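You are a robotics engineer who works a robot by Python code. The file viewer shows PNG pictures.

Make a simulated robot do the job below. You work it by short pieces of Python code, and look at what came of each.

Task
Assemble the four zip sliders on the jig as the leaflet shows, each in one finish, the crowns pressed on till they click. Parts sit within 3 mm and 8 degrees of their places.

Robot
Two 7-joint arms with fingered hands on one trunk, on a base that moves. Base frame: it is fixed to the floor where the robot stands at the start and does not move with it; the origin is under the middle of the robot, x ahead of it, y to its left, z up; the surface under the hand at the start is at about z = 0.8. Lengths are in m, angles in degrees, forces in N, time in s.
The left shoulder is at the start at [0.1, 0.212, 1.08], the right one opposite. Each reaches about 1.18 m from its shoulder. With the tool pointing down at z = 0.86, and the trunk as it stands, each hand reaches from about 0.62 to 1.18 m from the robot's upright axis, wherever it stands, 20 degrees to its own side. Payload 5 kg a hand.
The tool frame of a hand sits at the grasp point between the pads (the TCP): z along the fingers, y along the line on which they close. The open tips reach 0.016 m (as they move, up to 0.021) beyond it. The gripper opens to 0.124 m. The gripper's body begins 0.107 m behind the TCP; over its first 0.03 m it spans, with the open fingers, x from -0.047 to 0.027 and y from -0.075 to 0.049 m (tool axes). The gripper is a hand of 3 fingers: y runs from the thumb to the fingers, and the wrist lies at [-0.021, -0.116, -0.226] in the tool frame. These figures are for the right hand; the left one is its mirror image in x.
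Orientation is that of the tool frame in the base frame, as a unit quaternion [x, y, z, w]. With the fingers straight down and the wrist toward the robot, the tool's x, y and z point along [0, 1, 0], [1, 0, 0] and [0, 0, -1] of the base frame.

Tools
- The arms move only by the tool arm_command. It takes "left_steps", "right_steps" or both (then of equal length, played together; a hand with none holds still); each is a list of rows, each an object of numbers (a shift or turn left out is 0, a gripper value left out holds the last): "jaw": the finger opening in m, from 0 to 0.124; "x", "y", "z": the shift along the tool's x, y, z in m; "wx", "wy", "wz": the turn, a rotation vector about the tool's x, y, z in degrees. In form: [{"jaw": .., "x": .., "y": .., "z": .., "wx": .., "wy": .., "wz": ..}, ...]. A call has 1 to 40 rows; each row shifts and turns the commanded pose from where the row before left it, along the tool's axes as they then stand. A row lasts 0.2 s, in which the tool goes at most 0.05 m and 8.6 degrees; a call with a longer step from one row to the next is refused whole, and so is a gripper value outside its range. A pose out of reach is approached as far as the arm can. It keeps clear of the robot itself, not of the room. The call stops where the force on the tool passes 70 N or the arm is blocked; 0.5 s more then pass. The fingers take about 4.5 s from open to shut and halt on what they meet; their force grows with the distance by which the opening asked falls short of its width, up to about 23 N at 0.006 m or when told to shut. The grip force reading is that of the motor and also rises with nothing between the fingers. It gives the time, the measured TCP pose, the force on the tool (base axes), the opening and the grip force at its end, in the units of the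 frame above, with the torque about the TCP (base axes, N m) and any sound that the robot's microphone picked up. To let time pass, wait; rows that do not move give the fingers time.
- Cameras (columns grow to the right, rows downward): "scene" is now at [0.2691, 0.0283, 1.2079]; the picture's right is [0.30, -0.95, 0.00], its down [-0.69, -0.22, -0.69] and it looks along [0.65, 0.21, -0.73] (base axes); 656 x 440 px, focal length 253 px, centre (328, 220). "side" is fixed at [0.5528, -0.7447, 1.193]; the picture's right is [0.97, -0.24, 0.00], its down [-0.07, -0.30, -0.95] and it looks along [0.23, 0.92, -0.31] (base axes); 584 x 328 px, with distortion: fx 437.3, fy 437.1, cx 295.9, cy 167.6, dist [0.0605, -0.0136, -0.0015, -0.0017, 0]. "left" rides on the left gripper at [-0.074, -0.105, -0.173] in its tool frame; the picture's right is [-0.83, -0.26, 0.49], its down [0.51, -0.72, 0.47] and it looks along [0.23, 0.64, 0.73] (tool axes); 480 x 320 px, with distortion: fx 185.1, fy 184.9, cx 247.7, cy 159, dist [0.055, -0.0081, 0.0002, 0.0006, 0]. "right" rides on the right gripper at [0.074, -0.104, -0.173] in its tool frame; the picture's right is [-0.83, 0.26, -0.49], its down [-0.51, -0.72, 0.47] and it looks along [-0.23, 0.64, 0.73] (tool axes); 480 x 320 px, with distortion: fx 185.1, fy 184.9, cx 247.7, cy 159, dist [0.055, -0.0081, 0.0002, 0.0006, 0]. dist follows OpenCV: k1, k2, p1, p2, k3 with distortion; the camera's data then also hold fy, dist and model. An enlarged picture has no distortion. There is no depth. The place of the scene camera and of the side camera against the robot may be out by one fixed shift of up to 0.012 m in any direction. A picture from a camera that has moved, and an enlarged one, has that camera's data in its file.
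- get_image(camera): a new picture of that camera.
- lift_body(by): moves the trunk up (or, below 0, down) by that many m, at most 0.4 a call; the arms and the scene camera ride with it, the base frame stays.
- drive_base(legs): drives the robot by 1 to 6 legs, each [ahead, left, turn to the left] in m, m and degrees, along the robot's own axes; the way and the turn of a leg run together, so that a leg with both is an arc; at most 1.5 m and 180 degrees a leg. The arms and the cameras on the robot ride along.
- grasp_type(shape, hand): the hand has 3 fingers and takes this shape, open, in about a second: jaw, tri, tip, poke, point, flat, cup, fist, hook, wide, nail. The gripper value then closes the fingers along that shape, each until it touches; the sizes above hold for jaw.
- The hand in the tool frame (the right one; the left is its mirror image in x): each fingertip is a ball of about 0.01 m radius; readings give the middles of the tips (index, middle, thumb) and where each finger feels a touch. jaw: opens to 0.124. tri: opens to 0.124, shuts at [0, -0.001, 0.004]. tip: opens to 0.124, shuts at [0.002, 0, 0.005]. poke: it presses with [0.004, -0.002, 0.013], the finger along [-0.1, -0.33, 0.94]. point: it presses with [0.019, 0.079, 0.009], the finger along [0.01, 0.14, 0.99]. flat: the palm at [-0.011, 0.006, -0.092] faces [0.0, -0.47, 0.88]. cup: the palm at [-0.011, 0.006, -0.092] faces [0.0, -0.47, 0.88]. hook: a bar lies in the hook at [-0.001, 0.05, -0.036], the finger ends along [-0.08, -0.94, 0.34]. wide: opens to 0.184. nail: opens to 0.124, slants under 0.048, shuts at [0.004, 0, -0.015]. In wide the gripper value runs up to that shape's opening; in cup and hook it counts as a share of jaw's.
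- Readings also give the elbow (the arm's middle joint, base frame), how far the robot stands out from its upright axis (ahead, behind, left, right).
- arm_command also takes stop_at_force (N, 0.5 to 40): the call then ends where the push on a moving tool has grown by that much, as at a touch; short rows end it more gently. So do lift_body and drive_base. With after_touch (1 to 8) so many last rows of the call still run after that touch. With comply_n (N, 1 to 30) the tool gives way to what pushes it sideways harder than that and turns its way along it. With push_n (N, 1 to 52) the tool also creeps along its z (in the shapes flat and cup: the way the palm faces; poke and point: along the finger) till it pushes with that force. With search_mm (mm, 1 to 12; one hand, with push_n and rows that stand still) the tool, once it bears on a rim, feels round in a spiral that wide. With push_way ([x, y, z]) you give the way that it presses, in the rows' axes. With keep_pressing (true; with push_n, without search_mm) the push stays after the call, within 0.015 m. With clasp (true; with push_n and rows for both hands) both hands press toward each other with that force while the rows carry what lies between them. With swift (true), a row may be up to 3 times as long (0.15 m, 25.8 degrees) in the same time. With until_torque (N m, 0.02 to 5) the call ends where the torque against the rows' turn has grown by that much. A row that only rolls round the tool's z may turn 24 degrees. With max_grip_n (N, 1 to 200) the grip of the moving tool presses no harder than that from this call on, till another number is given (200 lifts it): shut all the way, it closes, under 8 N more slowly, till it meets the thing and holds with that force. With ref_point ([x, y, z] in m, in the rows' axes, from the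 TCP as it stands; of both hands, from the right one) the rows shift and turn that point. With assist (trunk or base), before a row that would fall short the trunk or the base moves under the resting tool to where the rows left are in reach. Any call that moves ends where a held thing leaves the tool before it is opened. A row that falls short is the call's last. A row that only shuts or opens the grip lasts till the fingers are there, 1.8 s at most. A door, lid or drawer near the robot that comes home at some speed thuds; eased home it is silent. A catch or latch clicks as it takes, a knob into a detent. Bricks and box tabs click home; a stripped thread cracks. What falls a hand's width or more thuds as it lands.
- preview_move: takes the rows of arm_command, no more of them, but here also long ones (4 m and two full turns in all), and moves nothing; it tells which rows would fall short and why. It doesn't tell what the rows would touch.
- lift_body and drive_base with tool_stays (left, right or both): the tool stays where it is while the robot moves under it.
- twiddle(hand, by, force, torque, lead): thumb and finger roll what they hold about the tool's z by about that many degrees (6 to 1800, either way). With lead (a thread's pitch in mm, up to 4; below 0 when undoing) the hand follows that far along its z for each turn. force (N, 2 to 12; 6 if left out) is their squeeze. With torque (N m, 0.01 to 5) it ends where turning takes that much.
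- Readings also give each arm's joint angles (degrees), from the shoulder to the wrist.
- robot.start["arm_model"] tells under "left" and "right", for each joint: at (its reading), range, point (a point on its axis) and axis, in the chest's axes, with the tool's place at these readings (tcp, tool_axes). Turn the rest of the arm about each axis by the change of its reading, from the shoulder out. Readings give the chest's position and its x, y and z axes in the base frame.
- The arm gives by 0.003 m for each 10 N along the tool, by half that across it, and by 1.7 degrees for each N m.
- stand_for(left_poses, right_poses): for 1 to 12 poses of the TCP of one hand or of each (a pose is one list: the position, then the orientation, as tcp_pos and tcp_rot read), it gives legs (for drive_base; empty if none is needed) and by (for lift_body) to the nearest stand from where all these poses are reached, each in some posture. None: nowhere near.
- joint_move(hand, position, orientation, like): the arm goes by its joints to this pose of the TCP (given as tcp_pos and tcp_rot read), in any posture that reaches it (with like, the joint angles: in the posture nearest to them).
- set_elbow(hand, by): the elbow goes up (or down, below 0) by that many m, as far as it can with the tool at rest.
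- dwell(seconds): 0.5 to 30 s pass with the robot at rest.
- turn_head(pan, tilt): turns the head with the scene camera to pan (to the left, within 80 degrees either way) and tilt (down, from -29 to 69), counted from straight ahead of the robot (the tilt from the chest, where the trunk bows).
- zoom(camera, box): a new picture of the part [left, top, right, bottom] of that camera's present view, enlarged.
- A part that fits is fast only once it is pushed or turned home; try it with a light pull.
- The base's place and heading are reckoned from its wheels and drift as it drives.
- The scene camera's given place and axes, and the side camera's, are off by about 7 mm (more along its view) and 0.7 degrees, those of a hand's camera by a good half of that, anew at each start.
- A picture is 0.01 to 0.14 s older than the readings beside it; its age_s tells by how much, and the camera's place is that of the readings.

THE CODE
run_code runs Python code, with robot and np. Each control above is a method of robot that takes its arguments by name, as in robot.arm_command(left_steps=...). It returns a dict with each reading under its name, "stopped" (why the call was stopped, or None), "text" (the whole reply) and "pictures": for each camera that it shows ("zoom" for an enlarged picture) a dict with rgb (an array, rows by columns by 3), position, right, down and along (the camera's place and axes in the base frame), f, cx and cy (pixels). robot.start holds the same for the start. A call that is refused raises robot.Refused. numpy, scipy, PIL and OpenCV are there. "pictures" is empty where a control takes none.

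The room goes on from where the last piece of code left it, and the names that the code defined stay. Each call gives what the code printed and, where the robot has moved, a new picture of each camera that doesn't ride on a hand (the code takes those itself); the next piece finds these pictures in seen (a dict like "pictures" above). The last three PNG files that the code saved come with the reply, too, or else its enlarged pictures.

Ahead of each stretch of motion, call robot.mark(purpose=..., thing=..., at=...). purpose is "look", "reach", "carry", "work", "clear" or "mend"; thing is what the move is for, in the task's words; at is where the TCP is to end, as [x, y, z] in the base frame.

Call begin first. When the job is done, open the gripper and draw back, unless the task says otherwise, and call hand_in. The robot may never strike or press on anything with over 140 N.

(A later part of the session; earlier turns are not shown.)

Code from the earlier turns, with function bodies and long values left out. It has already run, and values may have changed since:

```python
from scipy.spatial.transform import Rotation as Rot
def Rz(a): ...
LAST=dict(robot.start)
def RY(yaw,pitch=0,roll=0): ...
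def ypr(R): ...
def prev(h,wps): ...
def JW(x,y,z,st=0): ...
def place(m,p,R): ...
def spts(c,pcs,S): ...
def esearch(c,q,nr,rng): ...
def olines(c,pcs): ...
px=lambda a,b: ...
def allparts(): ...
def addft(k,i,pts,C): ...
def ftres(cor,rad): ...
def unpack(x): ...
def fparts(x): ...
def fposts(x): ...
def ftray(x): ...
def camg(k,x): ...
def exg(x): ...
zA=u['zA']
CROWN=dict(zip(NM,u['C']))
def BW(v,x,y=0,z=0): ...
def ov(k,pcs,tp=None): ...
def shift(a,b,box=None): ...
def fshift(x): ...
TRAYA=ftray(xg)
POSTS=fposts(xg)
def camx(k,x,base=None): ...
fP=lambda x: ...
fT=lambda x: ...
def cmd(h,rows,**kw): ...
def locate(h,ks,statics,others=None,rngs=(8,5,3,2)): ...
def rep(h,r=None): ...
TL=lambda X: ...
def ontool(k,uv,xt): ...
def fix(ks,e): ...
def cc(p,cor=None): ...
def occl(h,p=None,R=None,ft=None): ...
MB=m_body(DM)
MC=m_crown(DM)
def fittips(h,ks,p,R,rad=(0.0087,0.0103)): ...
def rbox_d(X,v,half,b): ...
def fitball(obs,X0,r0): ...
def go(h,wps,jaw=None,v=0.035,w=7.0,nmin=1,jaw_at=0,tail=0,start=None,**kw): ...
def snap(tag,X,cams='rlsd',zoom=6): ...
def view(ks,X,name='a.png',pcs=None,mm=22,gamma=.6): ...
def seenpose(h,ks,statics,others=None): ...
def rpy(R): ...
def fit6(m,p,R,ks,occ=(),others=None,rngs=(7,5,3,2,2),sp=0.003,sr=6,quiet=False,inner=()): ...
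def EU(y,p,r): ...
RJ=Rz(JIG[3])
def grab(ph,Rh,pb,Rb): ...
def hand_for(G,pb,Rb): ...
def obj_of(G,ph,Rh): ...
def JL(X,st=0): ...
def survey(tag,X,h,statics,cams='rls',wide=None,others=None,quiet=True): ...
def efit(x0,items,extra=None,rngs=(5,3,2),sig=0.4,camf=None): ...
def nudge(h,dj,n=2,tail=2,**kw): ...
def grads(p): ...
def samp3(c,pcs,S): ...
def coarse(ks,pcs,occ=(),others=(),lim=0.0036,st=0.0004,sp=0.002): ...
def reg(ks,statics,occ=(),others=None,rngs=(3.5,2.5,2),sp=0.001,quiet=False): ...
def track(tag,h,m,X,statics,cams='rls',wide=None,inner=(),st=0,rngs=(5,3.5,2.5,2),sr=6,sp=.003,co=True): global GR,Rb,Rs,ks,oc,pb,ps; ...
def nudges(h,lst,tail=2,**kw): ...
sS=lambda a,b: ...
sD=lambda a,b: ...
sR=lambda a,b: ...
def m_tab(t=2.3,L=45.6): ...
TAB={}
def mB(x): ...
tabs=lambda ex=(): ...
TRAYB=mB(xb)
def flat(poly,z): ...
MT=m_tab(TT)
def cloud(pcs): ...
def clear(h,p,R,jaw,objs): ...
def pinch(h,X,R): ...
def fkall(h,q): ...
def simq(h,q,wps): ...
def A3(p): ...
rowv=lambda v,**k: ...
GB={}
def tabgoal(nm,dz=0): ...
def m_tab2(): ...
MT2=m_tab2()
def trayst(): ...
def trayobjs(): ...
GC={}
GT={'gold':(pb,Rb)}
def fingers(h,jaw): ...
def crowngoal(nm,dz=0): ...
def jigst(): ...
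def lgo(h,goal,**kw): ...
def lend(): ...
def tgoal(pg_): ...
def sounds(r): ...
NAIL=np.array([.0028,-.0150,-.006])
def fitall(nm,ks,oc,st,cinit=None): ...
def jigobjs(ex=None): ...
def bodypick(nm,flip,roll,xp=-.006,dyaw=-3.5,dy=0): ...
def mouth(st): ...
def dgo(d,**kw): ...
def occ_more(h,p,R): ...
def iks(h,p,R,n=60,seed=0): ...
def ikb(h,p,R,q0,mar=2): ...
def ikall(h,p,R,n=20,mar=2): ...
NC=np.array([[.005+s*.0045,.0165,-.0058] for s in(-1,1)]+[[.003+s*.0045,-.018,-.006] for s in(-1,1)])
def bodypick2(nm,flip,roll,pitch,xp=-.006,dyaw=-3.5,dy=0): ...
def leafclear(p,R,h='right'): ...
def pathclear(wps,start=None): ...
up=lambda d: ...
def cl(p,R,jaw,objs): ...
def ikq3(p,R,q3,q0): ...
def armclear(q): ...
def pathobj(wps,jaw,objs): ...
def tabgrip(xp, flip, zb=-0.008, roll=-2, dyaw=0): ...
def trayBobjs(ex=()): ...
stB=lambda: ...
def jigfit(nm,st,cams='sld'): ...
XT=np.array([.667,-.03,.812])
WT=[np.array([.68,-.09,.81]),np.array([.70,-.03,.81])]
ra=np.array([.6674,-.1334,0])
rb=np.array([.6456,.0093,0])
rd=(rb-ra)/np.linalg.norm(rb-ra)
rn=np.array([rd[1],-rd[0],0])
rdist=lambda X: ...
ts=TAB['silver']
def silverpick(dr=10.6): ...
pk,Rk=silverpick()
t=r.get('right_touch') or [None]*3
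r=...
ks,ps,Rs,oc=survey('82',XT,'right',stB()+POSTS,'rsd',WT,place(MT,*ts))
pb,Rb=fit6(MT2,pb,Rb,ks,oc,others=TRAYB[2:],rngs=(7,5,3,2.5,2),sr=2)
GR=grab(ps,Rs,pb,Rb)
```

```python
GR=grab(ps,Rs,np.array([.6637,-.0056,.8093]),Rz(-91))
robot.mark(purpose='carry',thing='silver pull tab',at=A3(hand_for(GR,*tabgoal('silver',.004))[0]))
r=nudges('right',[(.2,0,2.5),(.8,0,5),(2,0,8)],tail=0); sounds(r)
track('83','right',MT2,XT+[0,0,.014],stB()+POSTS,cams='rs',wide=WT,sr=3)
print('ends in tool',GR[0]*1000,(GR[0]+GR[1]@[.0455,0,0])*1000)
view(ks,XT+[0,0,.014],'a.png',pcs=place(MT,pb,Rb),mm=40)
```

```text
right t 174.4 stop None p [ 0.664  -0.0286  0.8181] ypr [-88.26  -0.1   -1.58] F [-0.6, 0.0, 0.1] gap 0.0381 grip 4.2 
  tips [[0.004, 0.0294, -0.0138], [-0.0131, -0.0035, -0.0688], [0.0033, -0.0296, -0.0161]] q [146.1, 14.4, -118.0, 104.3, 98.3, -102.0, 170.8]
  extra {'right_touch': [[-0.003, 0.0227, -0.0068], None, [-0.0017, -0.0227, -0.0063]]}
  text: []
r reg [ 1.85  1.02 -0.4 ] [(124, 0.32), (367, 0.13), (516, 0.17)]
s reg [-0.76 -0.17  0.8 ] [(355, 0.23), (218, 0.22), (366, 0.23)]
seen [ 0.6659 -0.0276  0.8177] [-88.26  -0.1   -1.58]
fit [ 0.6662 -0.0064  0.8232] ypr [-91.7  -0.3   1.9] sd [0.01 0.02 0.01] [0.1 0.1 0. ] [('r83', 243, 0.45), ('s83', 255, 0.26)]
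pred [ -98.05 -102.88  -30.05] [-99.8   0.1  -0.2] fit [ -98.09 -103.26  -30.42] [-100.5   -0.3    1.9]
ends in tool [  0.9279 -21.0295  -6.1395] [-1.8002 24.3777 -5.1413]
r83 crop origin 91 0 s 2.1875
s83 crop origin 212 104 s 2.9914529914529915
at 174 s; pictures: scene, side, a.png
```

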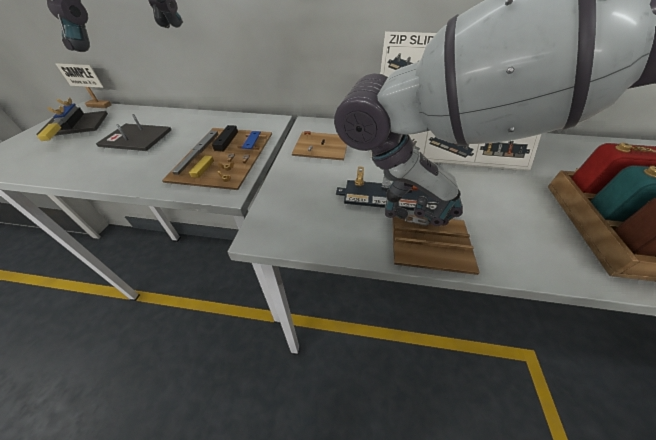

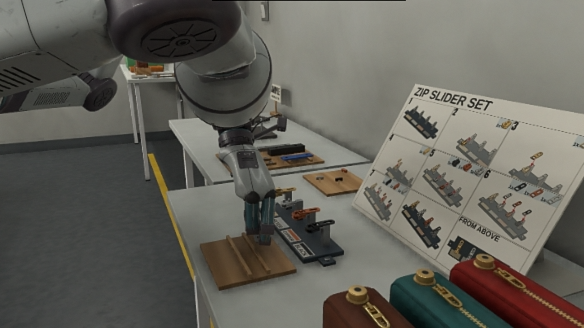

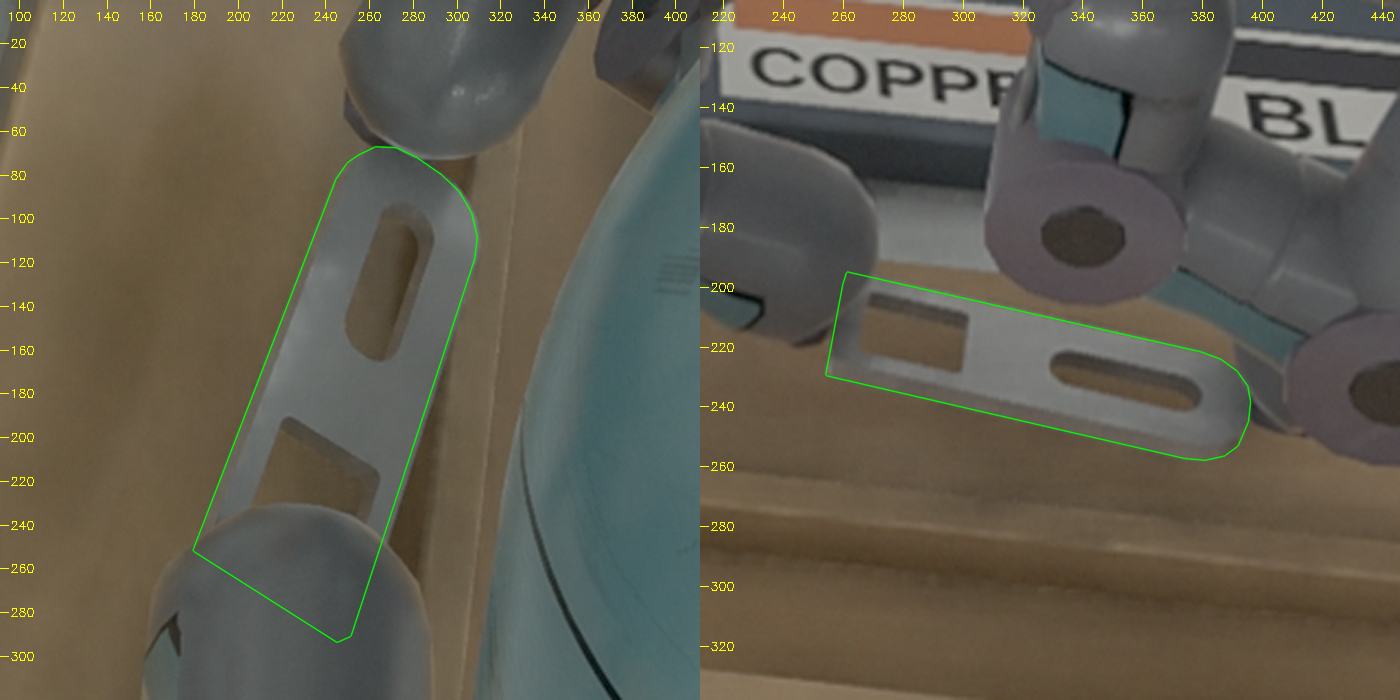

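```python
def sgoal(z,t=9.5):
    p,R=tabgoal('silver',z); return p,R@Rot.from_euler('y',t,degrees=True).as_matrix()
ph,Rh=hand_for(GR,*sgoal(.016)); pe,_=hand_for(GR,*sgoal(.0065)); print(ph,ypr(Rh),cl(pe,Rh,.038,jigobjs()))
wps=[(ps+[.002,.002,.018],RY(-84,0,-1)),(np.array([.685,.0,.875]),RY(-45,0,3)),(ph+RJ@[-.025,-.008,.018],RY(ypr(Rh)[0]-8,*ypr(Rh)[1:])),(ph,Rh)]
mn=pathobj(wps,.038,jigobjs()); print(mn,pathclear(wps)); assert all(v>4 for v in mn.values())
rr=prev('right',wps+[(pe,Rh)]); assert 'every row' in rr['text']
r=lgo('right',wps,v=.02,w=6.5,tail=1); sounds(r)
XJ=JW(-.003,0,.008,1); WJ=[JW(-.02,-.02,-.03),JW(-.03,-.09,-.04)]
track('84','right',MT2,XJ,jigst(),cams='rlsd',wide=WJ,st=1,sr=4,rngs=(7,5,3.5,2.5,2)); lend()
print('goal',JL(tabgoal('silver')[0],1),rpy(RJ.T@tabgoal('silver')[1]));print('ends in tool',GR[0]*1000,(GR[0]+GR[1]@[.0455,0,0])*1000)
view(ks,XJ,'a.png',pcs=place(MT,pb,Rb)+place(MB,*GB['silver']),mm=38)
```

```text
[0.7548 0.0515 0.8605] [11.909  -1.3955  8.3421] {'silverB:t1': 1.4}
{} 100
every row is in reach
right fingertips at the last pose, as now bent (base frame): [[0.786, 0.063, 0.86], [0.765, 0.043, 0.92], [0.729, 0.05, 0.871]]
right t 178.5 stop None p [0.7531 0.051  0.8621] ypr [11.97 -1.03  8.06] F [-0.1, -0.3, -0.4] gap 0.0381 grip 4.9 
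  tips [[0.004, 0.0294, -0.0138], [-0.0131, -0.0035, -0.0688], [0.0033, -0.0296, -0.0161]] q [146.0, 24.8, -111.7, 104.3, 75.5, -62.9, 72.5]
  extra {'right_touch': [[-0.0025, 0.0237, -0.0064], None, [-0.0021, -0.0224, -0.0068]]}
  text: []
r reg [-0.01 -0.22 -0.47] [(230, 0.23), (583, 0.13), (395, 0.14)]
l reg [0.64 1.06 0.64] [(434, 0.2), (619, 0.25), (637, 0.21)]
s reg [-0.09 -0.01 -0.02] [(889, 0.11), (708, 0.11), (1014, 0.1)]
d reg [ 0.03 -0.04  0.  ] [(580, 0.1), (742, 0.13), (898, 0.14)]
seen [0.7531 0.0507 0.8616] [11.97 -1.03  8.06]
fit [0.7331 0.0477 0.8709] ypr [ 8.3  9.3 -0.7] sd [0.02 0.01 0.01] [0.1 0.1 0.1] [('r84', 245, 0.45), ('l84', 185, 0.6), ('d84', 188, 0.2)]
pred [-23.51  -0.12  16.96] [-0.3  9.2  0.4] fit [-23.71   0.01  17.25] [-0.5  9.3 -0.7]
move err [-1.87 -0.52  1.05] [ 0.38 -0.26  0.01] dq [ -0.1  10.4   6.3   0.  -22.8  39.1 -98.3]
goal [-21.6    0.47   0.  ] [-0.3701  0.      0.    ]
ends in tool [  1.0573 -21.2608  -6.3951] [-1.8287 24.1356 -5.3543]
r84 crop origin 77 0 s 2.1875
l84 crop origin 151 63 s 3.6458333333333335
s84 crop origin 224 119 s 3.4313725490196076
d84 crop origin 180 49 s 3.125
at 178 s; pictures: scene, side, a.png
```

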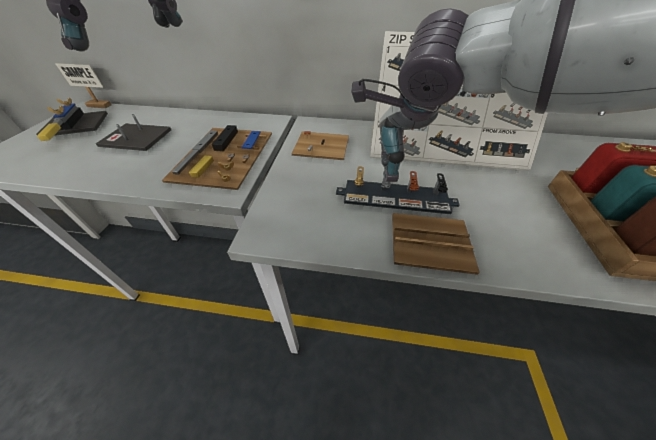

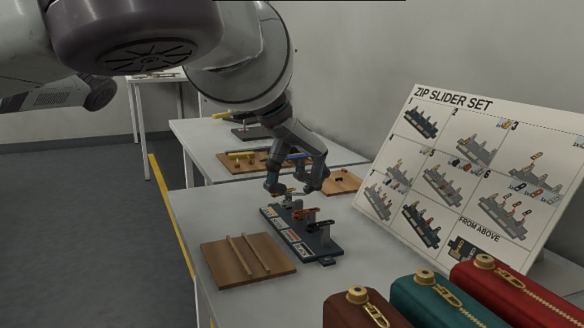

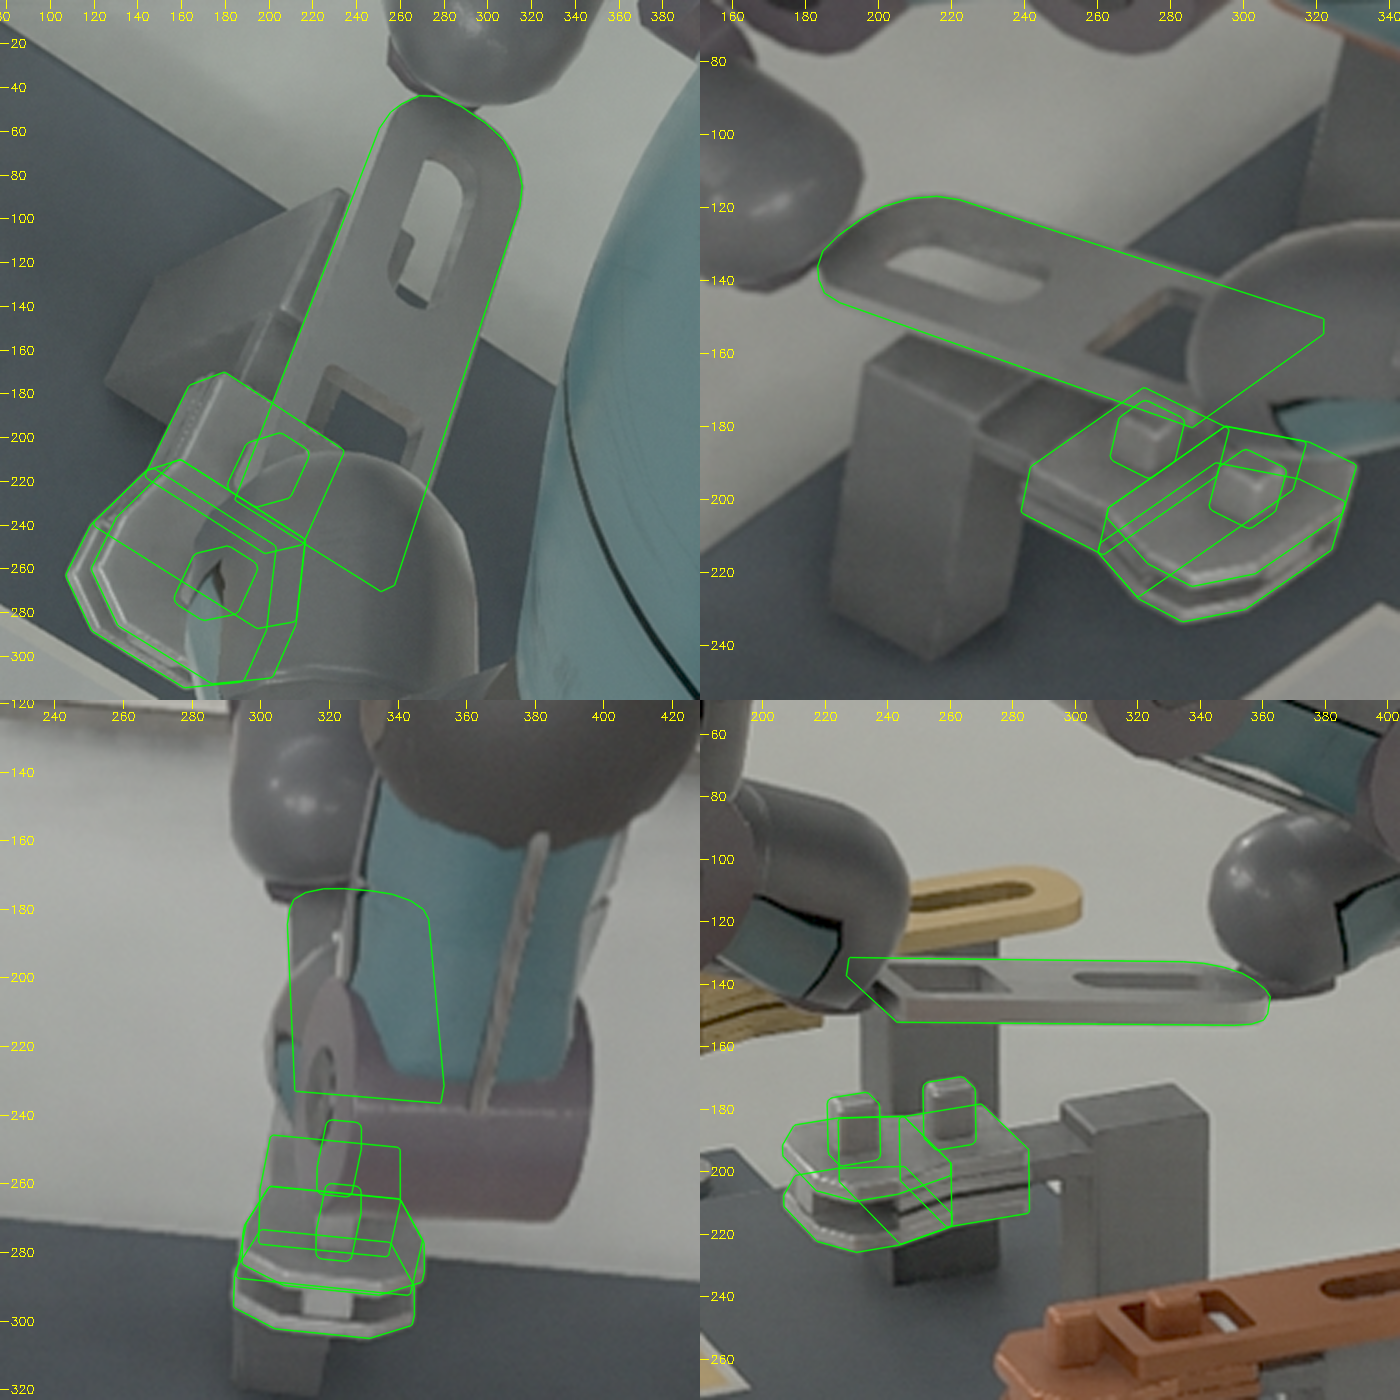

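```python
r=nudges('right',[(1.1,.2,-2.5),(.9,.2,-3.2),(.2,.05,-2.6),(0,0,-1.4)],tail=2,stop_at_force=2.5); sounds(r)
XJ=JW(-.005,0,.004,1)
track('85','right',MT2,XJ,jigst(),cams='rld',wide=WJ,st=1,sr=3,co=False)
print('ends in tool',GR[0]*1000,(GR[0]+GR[1]@[.0455,0,0])*1000)
view(ks,XJ,'a.png',pcs=place(MT,pb,Rb),mm=32)
```

```text
right t 179.8 stop None p [0.7565 0.0523 0.8516] ypr [11.96 -0.93  8.09] F [0.6, 0.5, -0.1] gap 0.0381 grip 4.8 
  tips [[0.004, 0.0294, -0.0138], [-0.0131, -0.0035, -0.0688], [0.0033, -0.0296, -0.0161]] q [145.5, 24.3, -112.6, 103.9, 74.9, -62.0, 73.0]
  extra {'right_mean force': [0.26, -0.21, -0.1], 'right_touch': [[-0.0028, 0.0229, -0.0061], None, [-0.0025, -0.0226, -0.0058]]}
  text: []
r reg [-0.65  0.01 -0.4 ] [(202, 0.19), (578, 0.13), (408, 0.14)]
l reg [0.75 1.04 0.55] [(494, 0.2), (595, 0.27), (635, 0.2)]
d reg [ 0.03 -0.02 -0.02] [(549, 0.16), (682, 0.12), (899, 0.17)]
seen [0.7558 0.0523 0.8512] [11.96 -0.93  8.09]
fit [0.7359 0.0493 0.8604] ypr [ 8.2  9.3 -0.5] sd [0.02 0.01 0.01] [0.1 0.1 0.1] [('r85', 248, 0.46), ('l85', 181, 0.56), ('d85', 172, 0.18)]
pred [-20.72   1.11   6.87] [-0.5  9.3 -0.6] fit [-20.69   1.12   6.78] [-0.5  9.3 -0.5]
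ends in tool [  1.0603 -21.222   -6.3052] [-1.8347 24.1749 -5.3127]
r85 crop origin 82 0 s 2.1875
l85 crop origin 166 80 s 4.320987654320987
d85 crop origin 198 67 s 3.723404255319149
at 180 s; pictures: scene, side, a.png
```

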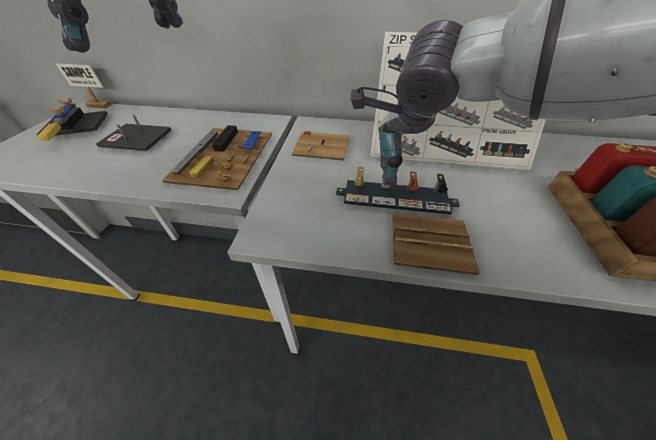

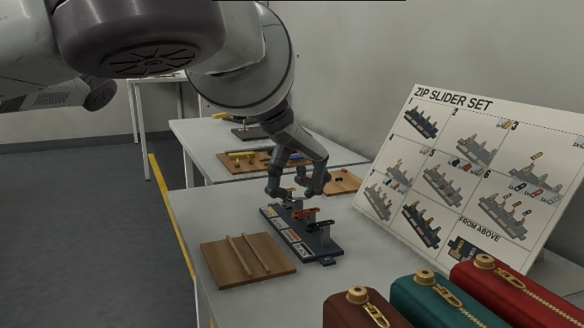

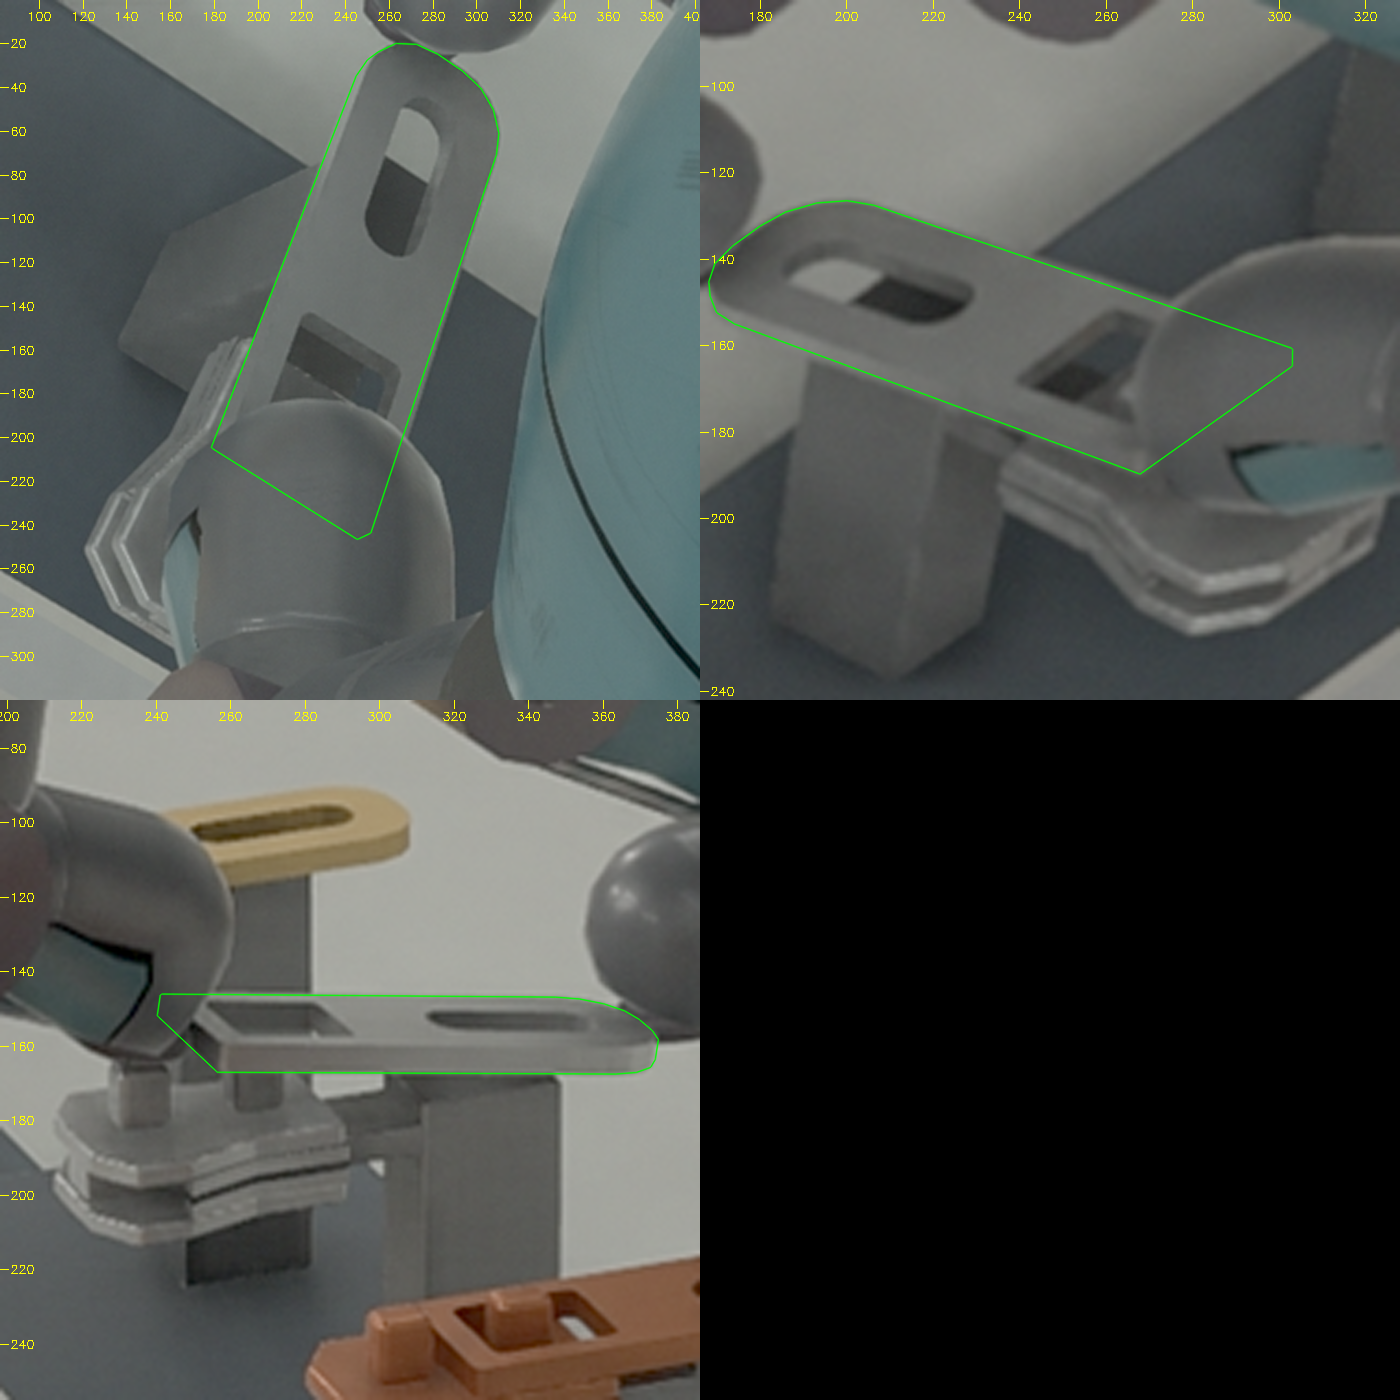

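```python
r=nudges('right',[(-.9,-.5,.1)],tail=2); sounds(r)
track('86','right',MT2,XJ,jigst(),cams='rld',wide=WJ,st=1,sr=3,co=False)
view(ks[2:],XJ,'a.png',pcs=place(MT,pb,Rb),mm=32)
```

```text
right t 180.5 stop None p [0.7546 0.0528 0.8515] ypr [12.1  -0.94  8.07] F [0.2, -0.8, -0.7] gap 0.0381 grip 4.7 
  tips [[0.004, 0.0294, -0.0138], [-0.0131, -0.0035, -0.0688], [0.0033, -0.0296, -0.0161]] q [145.5, 24.4, -112.6, 104.0, 74.8, -62.0, 73.1]
  extra {'right_mean force': [-0.21, 0.16, 0.08], 'right_touch': [[-0.0027, 0.0236, -0.0057], None, [-0.0022, -0.0214, -0.0063]]}
  text: []
r reg [ 0.3  -0.73 -0.28] [(186, 0.14), (566, 0.16), (393, 0.23)]
l reg [0.78 1.06 0.56] [(476, 0.2), (590, 0.27), (626, 0.2)]
d reg [ 0.04 -0.   -0.03] [(548, 0.16), (682, 0.12), (898, 0.17)]
seen [0.7549 0.0521 0.8513] [12.1  -0.94  8.07]
fit [0.735  0.049  0.8604] ypr [ 8.5  9.  -0.8] sd [0.02 0.01 0.01] [0.1 0.1 0.1] [('r86', 247, 0.48), ('l86', 185, 0.51), ('d86', 177, 0.31)]
pred [-21.65   1.     6.83] [-0.4  9.2 -0.6] fit [-21.66   0.96   6.81] [-0.3  9.  -0.8]
d86 crop origin 198 67 s 3.723404255319149
at 181 s; pictures: scene, side, a.png
```

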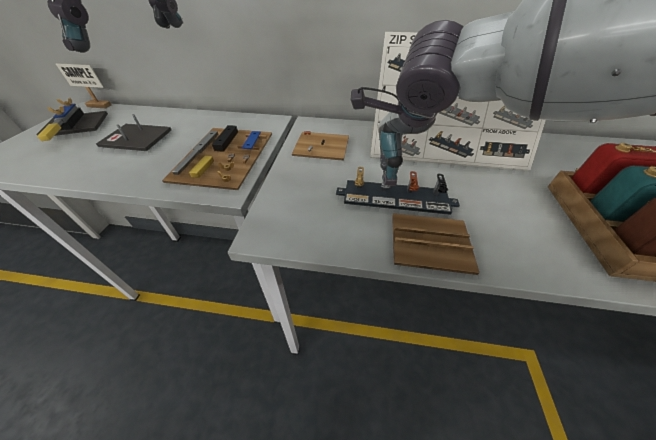

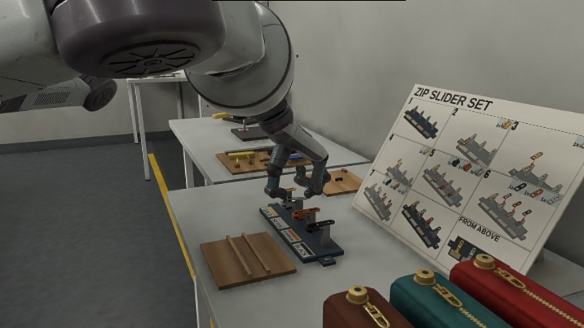

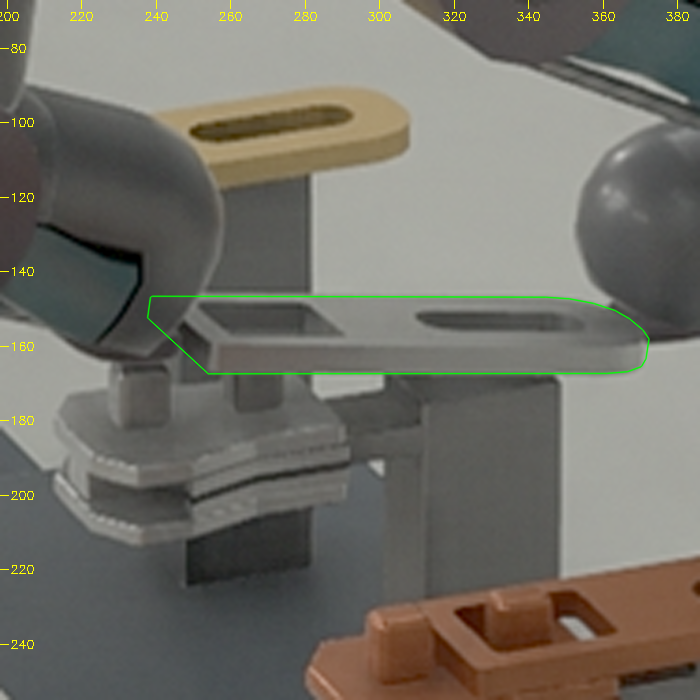

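```python
robot.mark(purpose='clear',thing='silver pull tab',at=A3(ps+[0,0,.02]))
r=cmd('right',[{'jaw':.043}]); sounds(r)
ks,ps,Rs,oc=survey('87',XJ,'right',jigst(),'rld',WJ,place(MT,*tabgoal('silver')))
p,R=tabgoal('silver',.0004); GT['silver']=(p+coarse(ks,place(MT2,p,R),oc,lim=.002),R); fitall('silver',ks,oc,1)
view(ks,XJ,'a.png',pcs=place(MT,*GT['silver']),mm=32)
```

```text
right t 181.7 stop None p [0.7546 0.0528 0.8515] ypr [12.1  -0.94  8.07] F [0.3, -0.7, 0.1] gap 0.0425 grip 0.1 
  tips [[0.0039, 0.0318, -0.0141], [-0.013, -0.0051, -0.0585], [0.0027, -0.0316, -0.016]] q [145.5, 24.4, -112.6, 104.0, 74.8, -62.0, 73.1]
  extra {'right_mean force': [0.1, 0.13, -0.13]}
  text: []
r reg [ 0.29 -0.7  -0.2 ] [(182, 0.17), (564, 0.17), (392, 0.23)]
l reg [0.77 1.05 0.55] [(459, 0.19), (579, 0.28), (616, 0.19)]
d reg [ 0.03 -0.02 -0.02] [(540, 0.16), (672, 0.13), (893, 0.17)]
seen [0.7549 0.0521 0.8513] [12.1  -0.94  8.07]
silver body [-7.97  0.32 -7.72] [-0.7 -0.5 -0.5] [(72, 0.15), (46, 0.35), (63, 0.16)]
  tab [-22.45   1.04   0.22] [-0.6 -0.2  1.5] [(235, 0.33), (162, 0.65), (157, 0.27)]
r87 crop origin 77 0 s 2.1875
l87 crop origin 166 80 s 4.320987654320987
d87 crop origin 198 67 s 3.723404255319149
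at 182 s; pictures: scene, side, a.png
```

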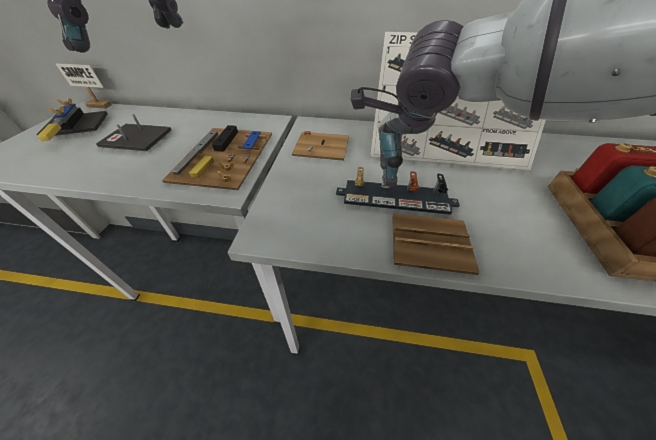

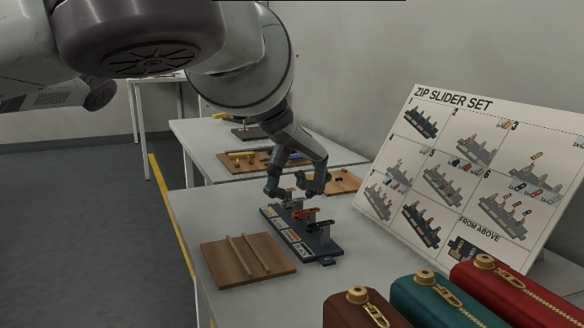

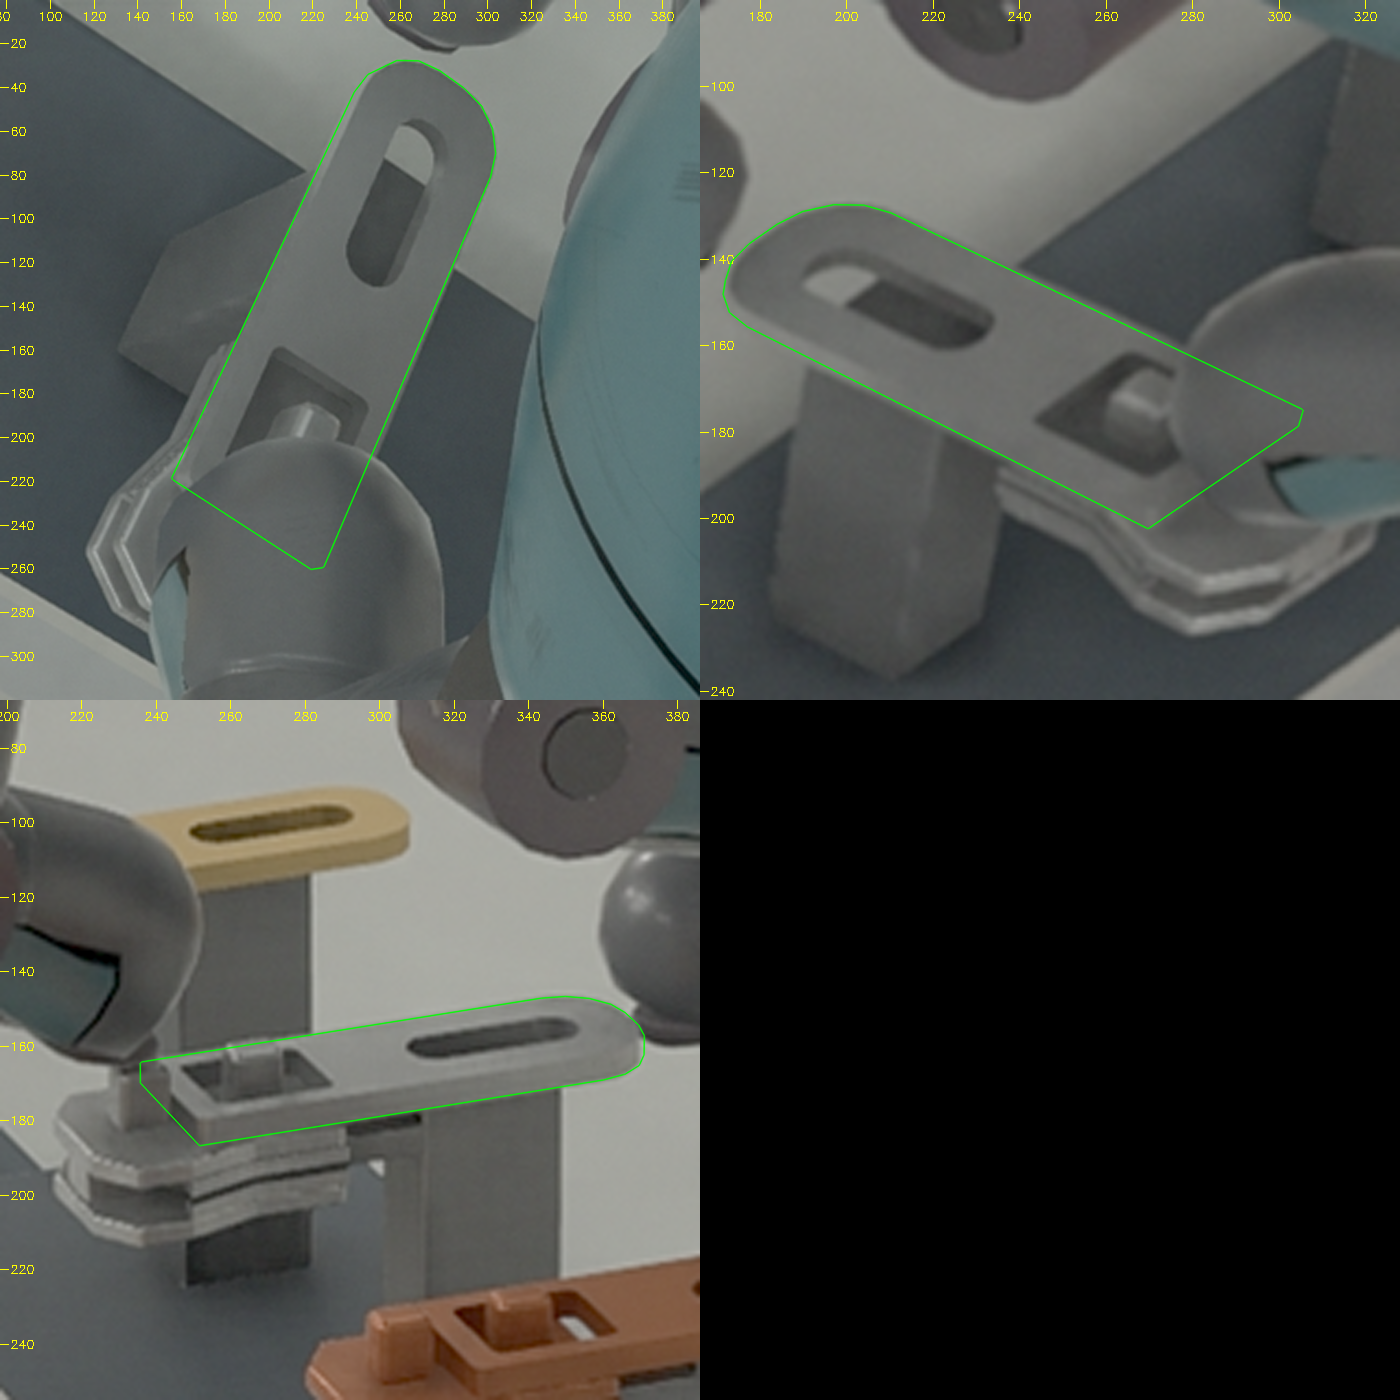

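```python
def crownpick(nm,dy=-90,pitch=0,roll=-2,dyaw=-1):
    v=CROWN[nm]; R=RY(v[2]+dy+dyaw,pitch,roll); p=np.r_[v[:2],zA+.007]-R@[.0042,-.0008,-.013]
    p[2]=zA-(NC@R.T)[:,2].min(); return p,R
to=trayobjs()
for nm,dy,pt in(('copper',-90,0),('copper',-90,3),('silver',90,0),('black',90,0),('black',90,-6),('black',90,-10)):
    p,R=crownpick(nm,dy,pt); print(nm,pt,p,ypr(R).round(1),'leaf',round(leafclear(p,R)*1000),round(leafclear(p+[0,0,.03],R)*1000),cl(p,R,.015,{k:v for k,v in to.items() if k!=nm+'C'}),simq('right',LAST['right_joint angles'],[(p+[0,0,.05],R),(p,R)])[-1].round(0))
p,R=crownpick('copper',-90,0); prev('right',[(ps+[0,0,.03],Rs),(p+[0,0,.05],R),(p,R)])
for nm in('silver','copper','black'):
    Rp=RY(97,0,-2.5); pp=crowngoal(nm,.0085)[0]-Rp@NAIL
    print(nm,cl(pp,Rp,.012,{**jigobjs(),**{n+'C':place(MC,*crowngoal(n)) for n in('silver','copper','black') if n!=nm}}))
print(MC); print(TRAYA)
```

```text
copper 0 [0.9624 0.3167 0.8037] [17.  0. -2.] leaf 131 141 {} [ 129.  -14. -109.   40.   78.  -50.   48.]
copper 3 [0.9622 0.3174 0.8038] [16.9  3.  -2. ] leaf 121 132 {} [ 129.  -13. -108.   41.   79.  -48.   49.]
silver 0 [0.882  0.2813 0.8037] [84.3 -0.  -2. ] leaf 46 60 {} [121.  -3. -88.  46. 110. -58. -43.]
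black 0 [0.9261 0.2581 0.8037] [93. -0. -2.] leaf -12 2 {} [121. -12. -83.  21. 116. -70. -67.]
black -6 [0.9274 0.2581 0.8046] [93.2 -6.  -2. ] leaf 7 22 {} [121.  -7. -85.  33. 113. -63. -63.]
black -10 [0.9283 0.2582 0.8051] [ 93.3 -10.   -2. ] leaf 20 34 {} [121.  -4. -86.  40. 111. -58. -61.]
every row is in reach
right fingertips at the last pose, as now bent (base frame): [[0.993, 0.329, 0.816], [0.962, 0.302, 0.86], [0.932, 0.309, 0.816]]
silver {'silverB:t1': 2.7}
copper {'copperB:t1': 2.7}
black {'blackB:t1': 2.6}
[(array([[-0.0086, -0.0022,  0.0013],
       [ 0.0086, -0.0022,  0.0013],
       [ 0.0086,  0.0022,  0.0013],
       [-0.0086,  0.0022,  0.0013],
       [-0.0086, -0.0022,  0.0072],
       [ 0.0086, -0.0022,  0.0072],
       [ 0.0086,  0.0022,  0.0072],
       [-0.0086,  0.0022,  0.0072]]), 0.0013)]
[(array([[0.8654, 0.1782, 0.8019],
       [0.9919, 0.1961, 0.8019],
       [0.9713, 0.3425, 0.8019],
       [0.8447, 0.3247, 0.8019],
       [0.8654, 0.1782, 0.8083],
       [0.9919, 0.1961, 0.8083],
       [0.9713, 0.3425, 0.8083],
       [0.8447, 0.3247, 0.8083]]), 0.0008)]
at 182 s; pictures: scene, side
```

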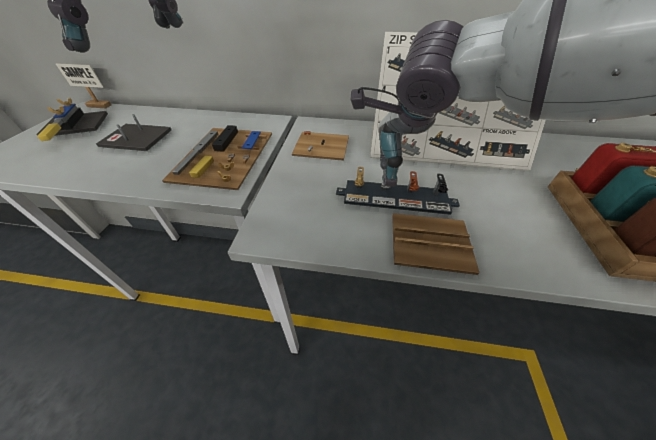

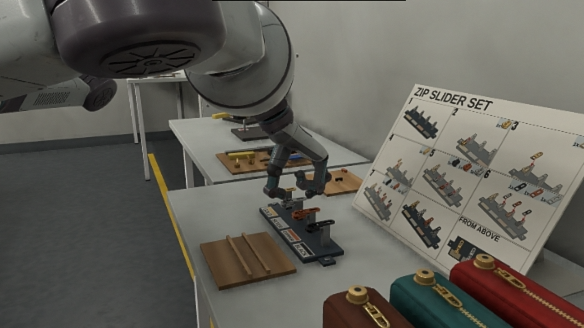

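```python
pk,Rk=crownpick('copper',-90,0,-1.5)
r=nudges('right',[(.5,0,4),(.5,0,8),(0,0,10)],tail=0); sounds(r); ps=ps+RJ@[.001,0,.022]
assert r['stopped'] is None and 'right_touch' not in r
wps=[(ps+[.004,.01,.014],Rs),(np.array([.85,.20,.89]),RY(15,0,3)),(pk+[-.01,-.012,.05],Rk),(pk+[0,0,.022],Rk)]
mn=pathobj(wps,.03,jigobjs()); print(mn,pathclear(wps)); assert all(v>4 for v in mn.values()) and pathclear(wps)>20
robot.mark(purpose='reach',thing='copper crown',at=A3(pk))
r=lgo('right',wps,v=.03,w=7,tail=1,jaw=.015); sounds(r)
GC['copper']=None; v=CROWN['copper']; pc=(np.r_[v[:2],zA],Rz(v[2]))
XT=pc[0]+[0,0,.004]; WT=[np.array([.90,.27,.81]),np.array([.96,.28,.81])]
ks,ps,Rs,oc=survey('88',XT,'right',trayst()+TRAYA,'rlsd',WT,place(MC,*pc)); lend()
pb,Rb=fit6(MC,pc[0]+coarse(ks,place(MC,*pc),oc),pc[1],ks,oc,rngs=(4,3,2,2),sr=2)
view(ks,XT,'a.png',pcs=place(MC,pb,Rb)+TRAYA,mm=35)
for n,s in(('gold',0),('silver',1),('copper',2),('black',3)): jigfit(n,s)
```

```text
right t 182.7 stop None p [0.7563 0.0517 0.874 ] ypr [12.01 -1.    8.05] F [0.6, -0.4, -0.3] gap 0.0425 grip 0.0 
  tips [[0.0039, 0.0318, -0.0141], [-0.0132, -0.004, -0.0567], [0.0027, -0.0316, -0.016]] q [146.6, 24.7, -111.2, 103.8, 76.7, -63.3, 71.7]
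  text: []
{} 56
right t 186.0 stop None p [0.9614 0.3157 0.8243] ypr [17.09 -0.09 -1.3 ] F [0.2, -0.2, 0.2] gap 0.0158 grip 0.0 
  tips [[0.0052, 0.017, -0.0147], [-0.0132, -0.004, -0.0567], [0.0031, -0.0186, -0.0167]] q [124.8, -13.2, -93.0, 39.4, 65.9, -57.3, 43.4]
  text: []
r reg [ 0.4  -1.29 -0.8 ] [(173, 0.06), (14, 1.29), (134, 0.1)]
l reg [0.84 0.79 0.6 ] [(244, 0.06), (313, 0.07), (274, 0.05)]
s reg [-1.07 -0.96  0.99] [(330, 0.2), (330, 0.18), (330, 0.18)]
d reg [ 0.22 -0.27 -0.01] [(324, 0.06), (325, 0.06), (322, 0.07)]
seen [0.9618 0.3144 0.8235] [17.09 -0.09 -1.3 ]
move err [-0.89 -2.13 -2.07] [-0.11  0.18  0.11] dq [-21.8 -37.9  18.2 -64.4 -10.8   6.  -28.3]
fit [0.9601 0.3204 0.8091] ypr [107.6   0.3  -1.8] sd [0.04 0.03 0.05] [0.4 0.5 0.4] [('r88', 50, 0.11), ('l88', 12, 0.31), ('d88', 34, 0.16)]
r88 crop origin 78 0 s 2.1875
l88 crop origin 182 104 s 6.0344827586206895
s88 crop origin 260 151 s 5.223880597014926
d88 crop origin 215 87 s 4.605263157894737
gold body [-8.87 -0.41 -7.83] [ 0.2  0.1 -0.4] [(51, 0.1), (64, 0.31), (50, 0.1)]
  tab [-20.68  -0.91   0.21] [ 0.5 -0.2  1.5] [(134, 0.3), (179, 0.55), (128, 0.19)]
  crown [-20.67  -0.08   0.11] [-0.   0.6  4.6] over body [-11.82   0.3    0.21] [(40, 0.29), (43, 0.48), (49, 0.21)]
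silver body [-8.19  0.42 -7.83] [-0.6 -0.  -0.1] [(55, 0.2), (66, 0.25), (63, 0.13)]
  tab [-22.55   0.7    0.38] [-0.1  0.1  1.7] [(123, 0.18), (173, 0.66), (161, 0.22)]
copper body [-8.09  0.18 -7.86] [-0.9  0.  -0. ] [(56, 0.13), (71, 0.17), (66, 0.16)]
  tab [-21.29   0.77   0.42] [-0.6  0.2  1.3] [(132, 0.24), (208, 0.55), (192, 0.28)]
black body [-7.87 -0.07 -7.82] [ 1.2 -0.2  0.3] [(51, 0.17), (66, 0.21), (69, 0.22)]
  tab [-21.01  -0.06   0.32] [1.3 0.1 0.8] [(99, 0.34), (214, 0.38), (206, 0.38)]
at 186 s; pictures: scene, side, a.png
```

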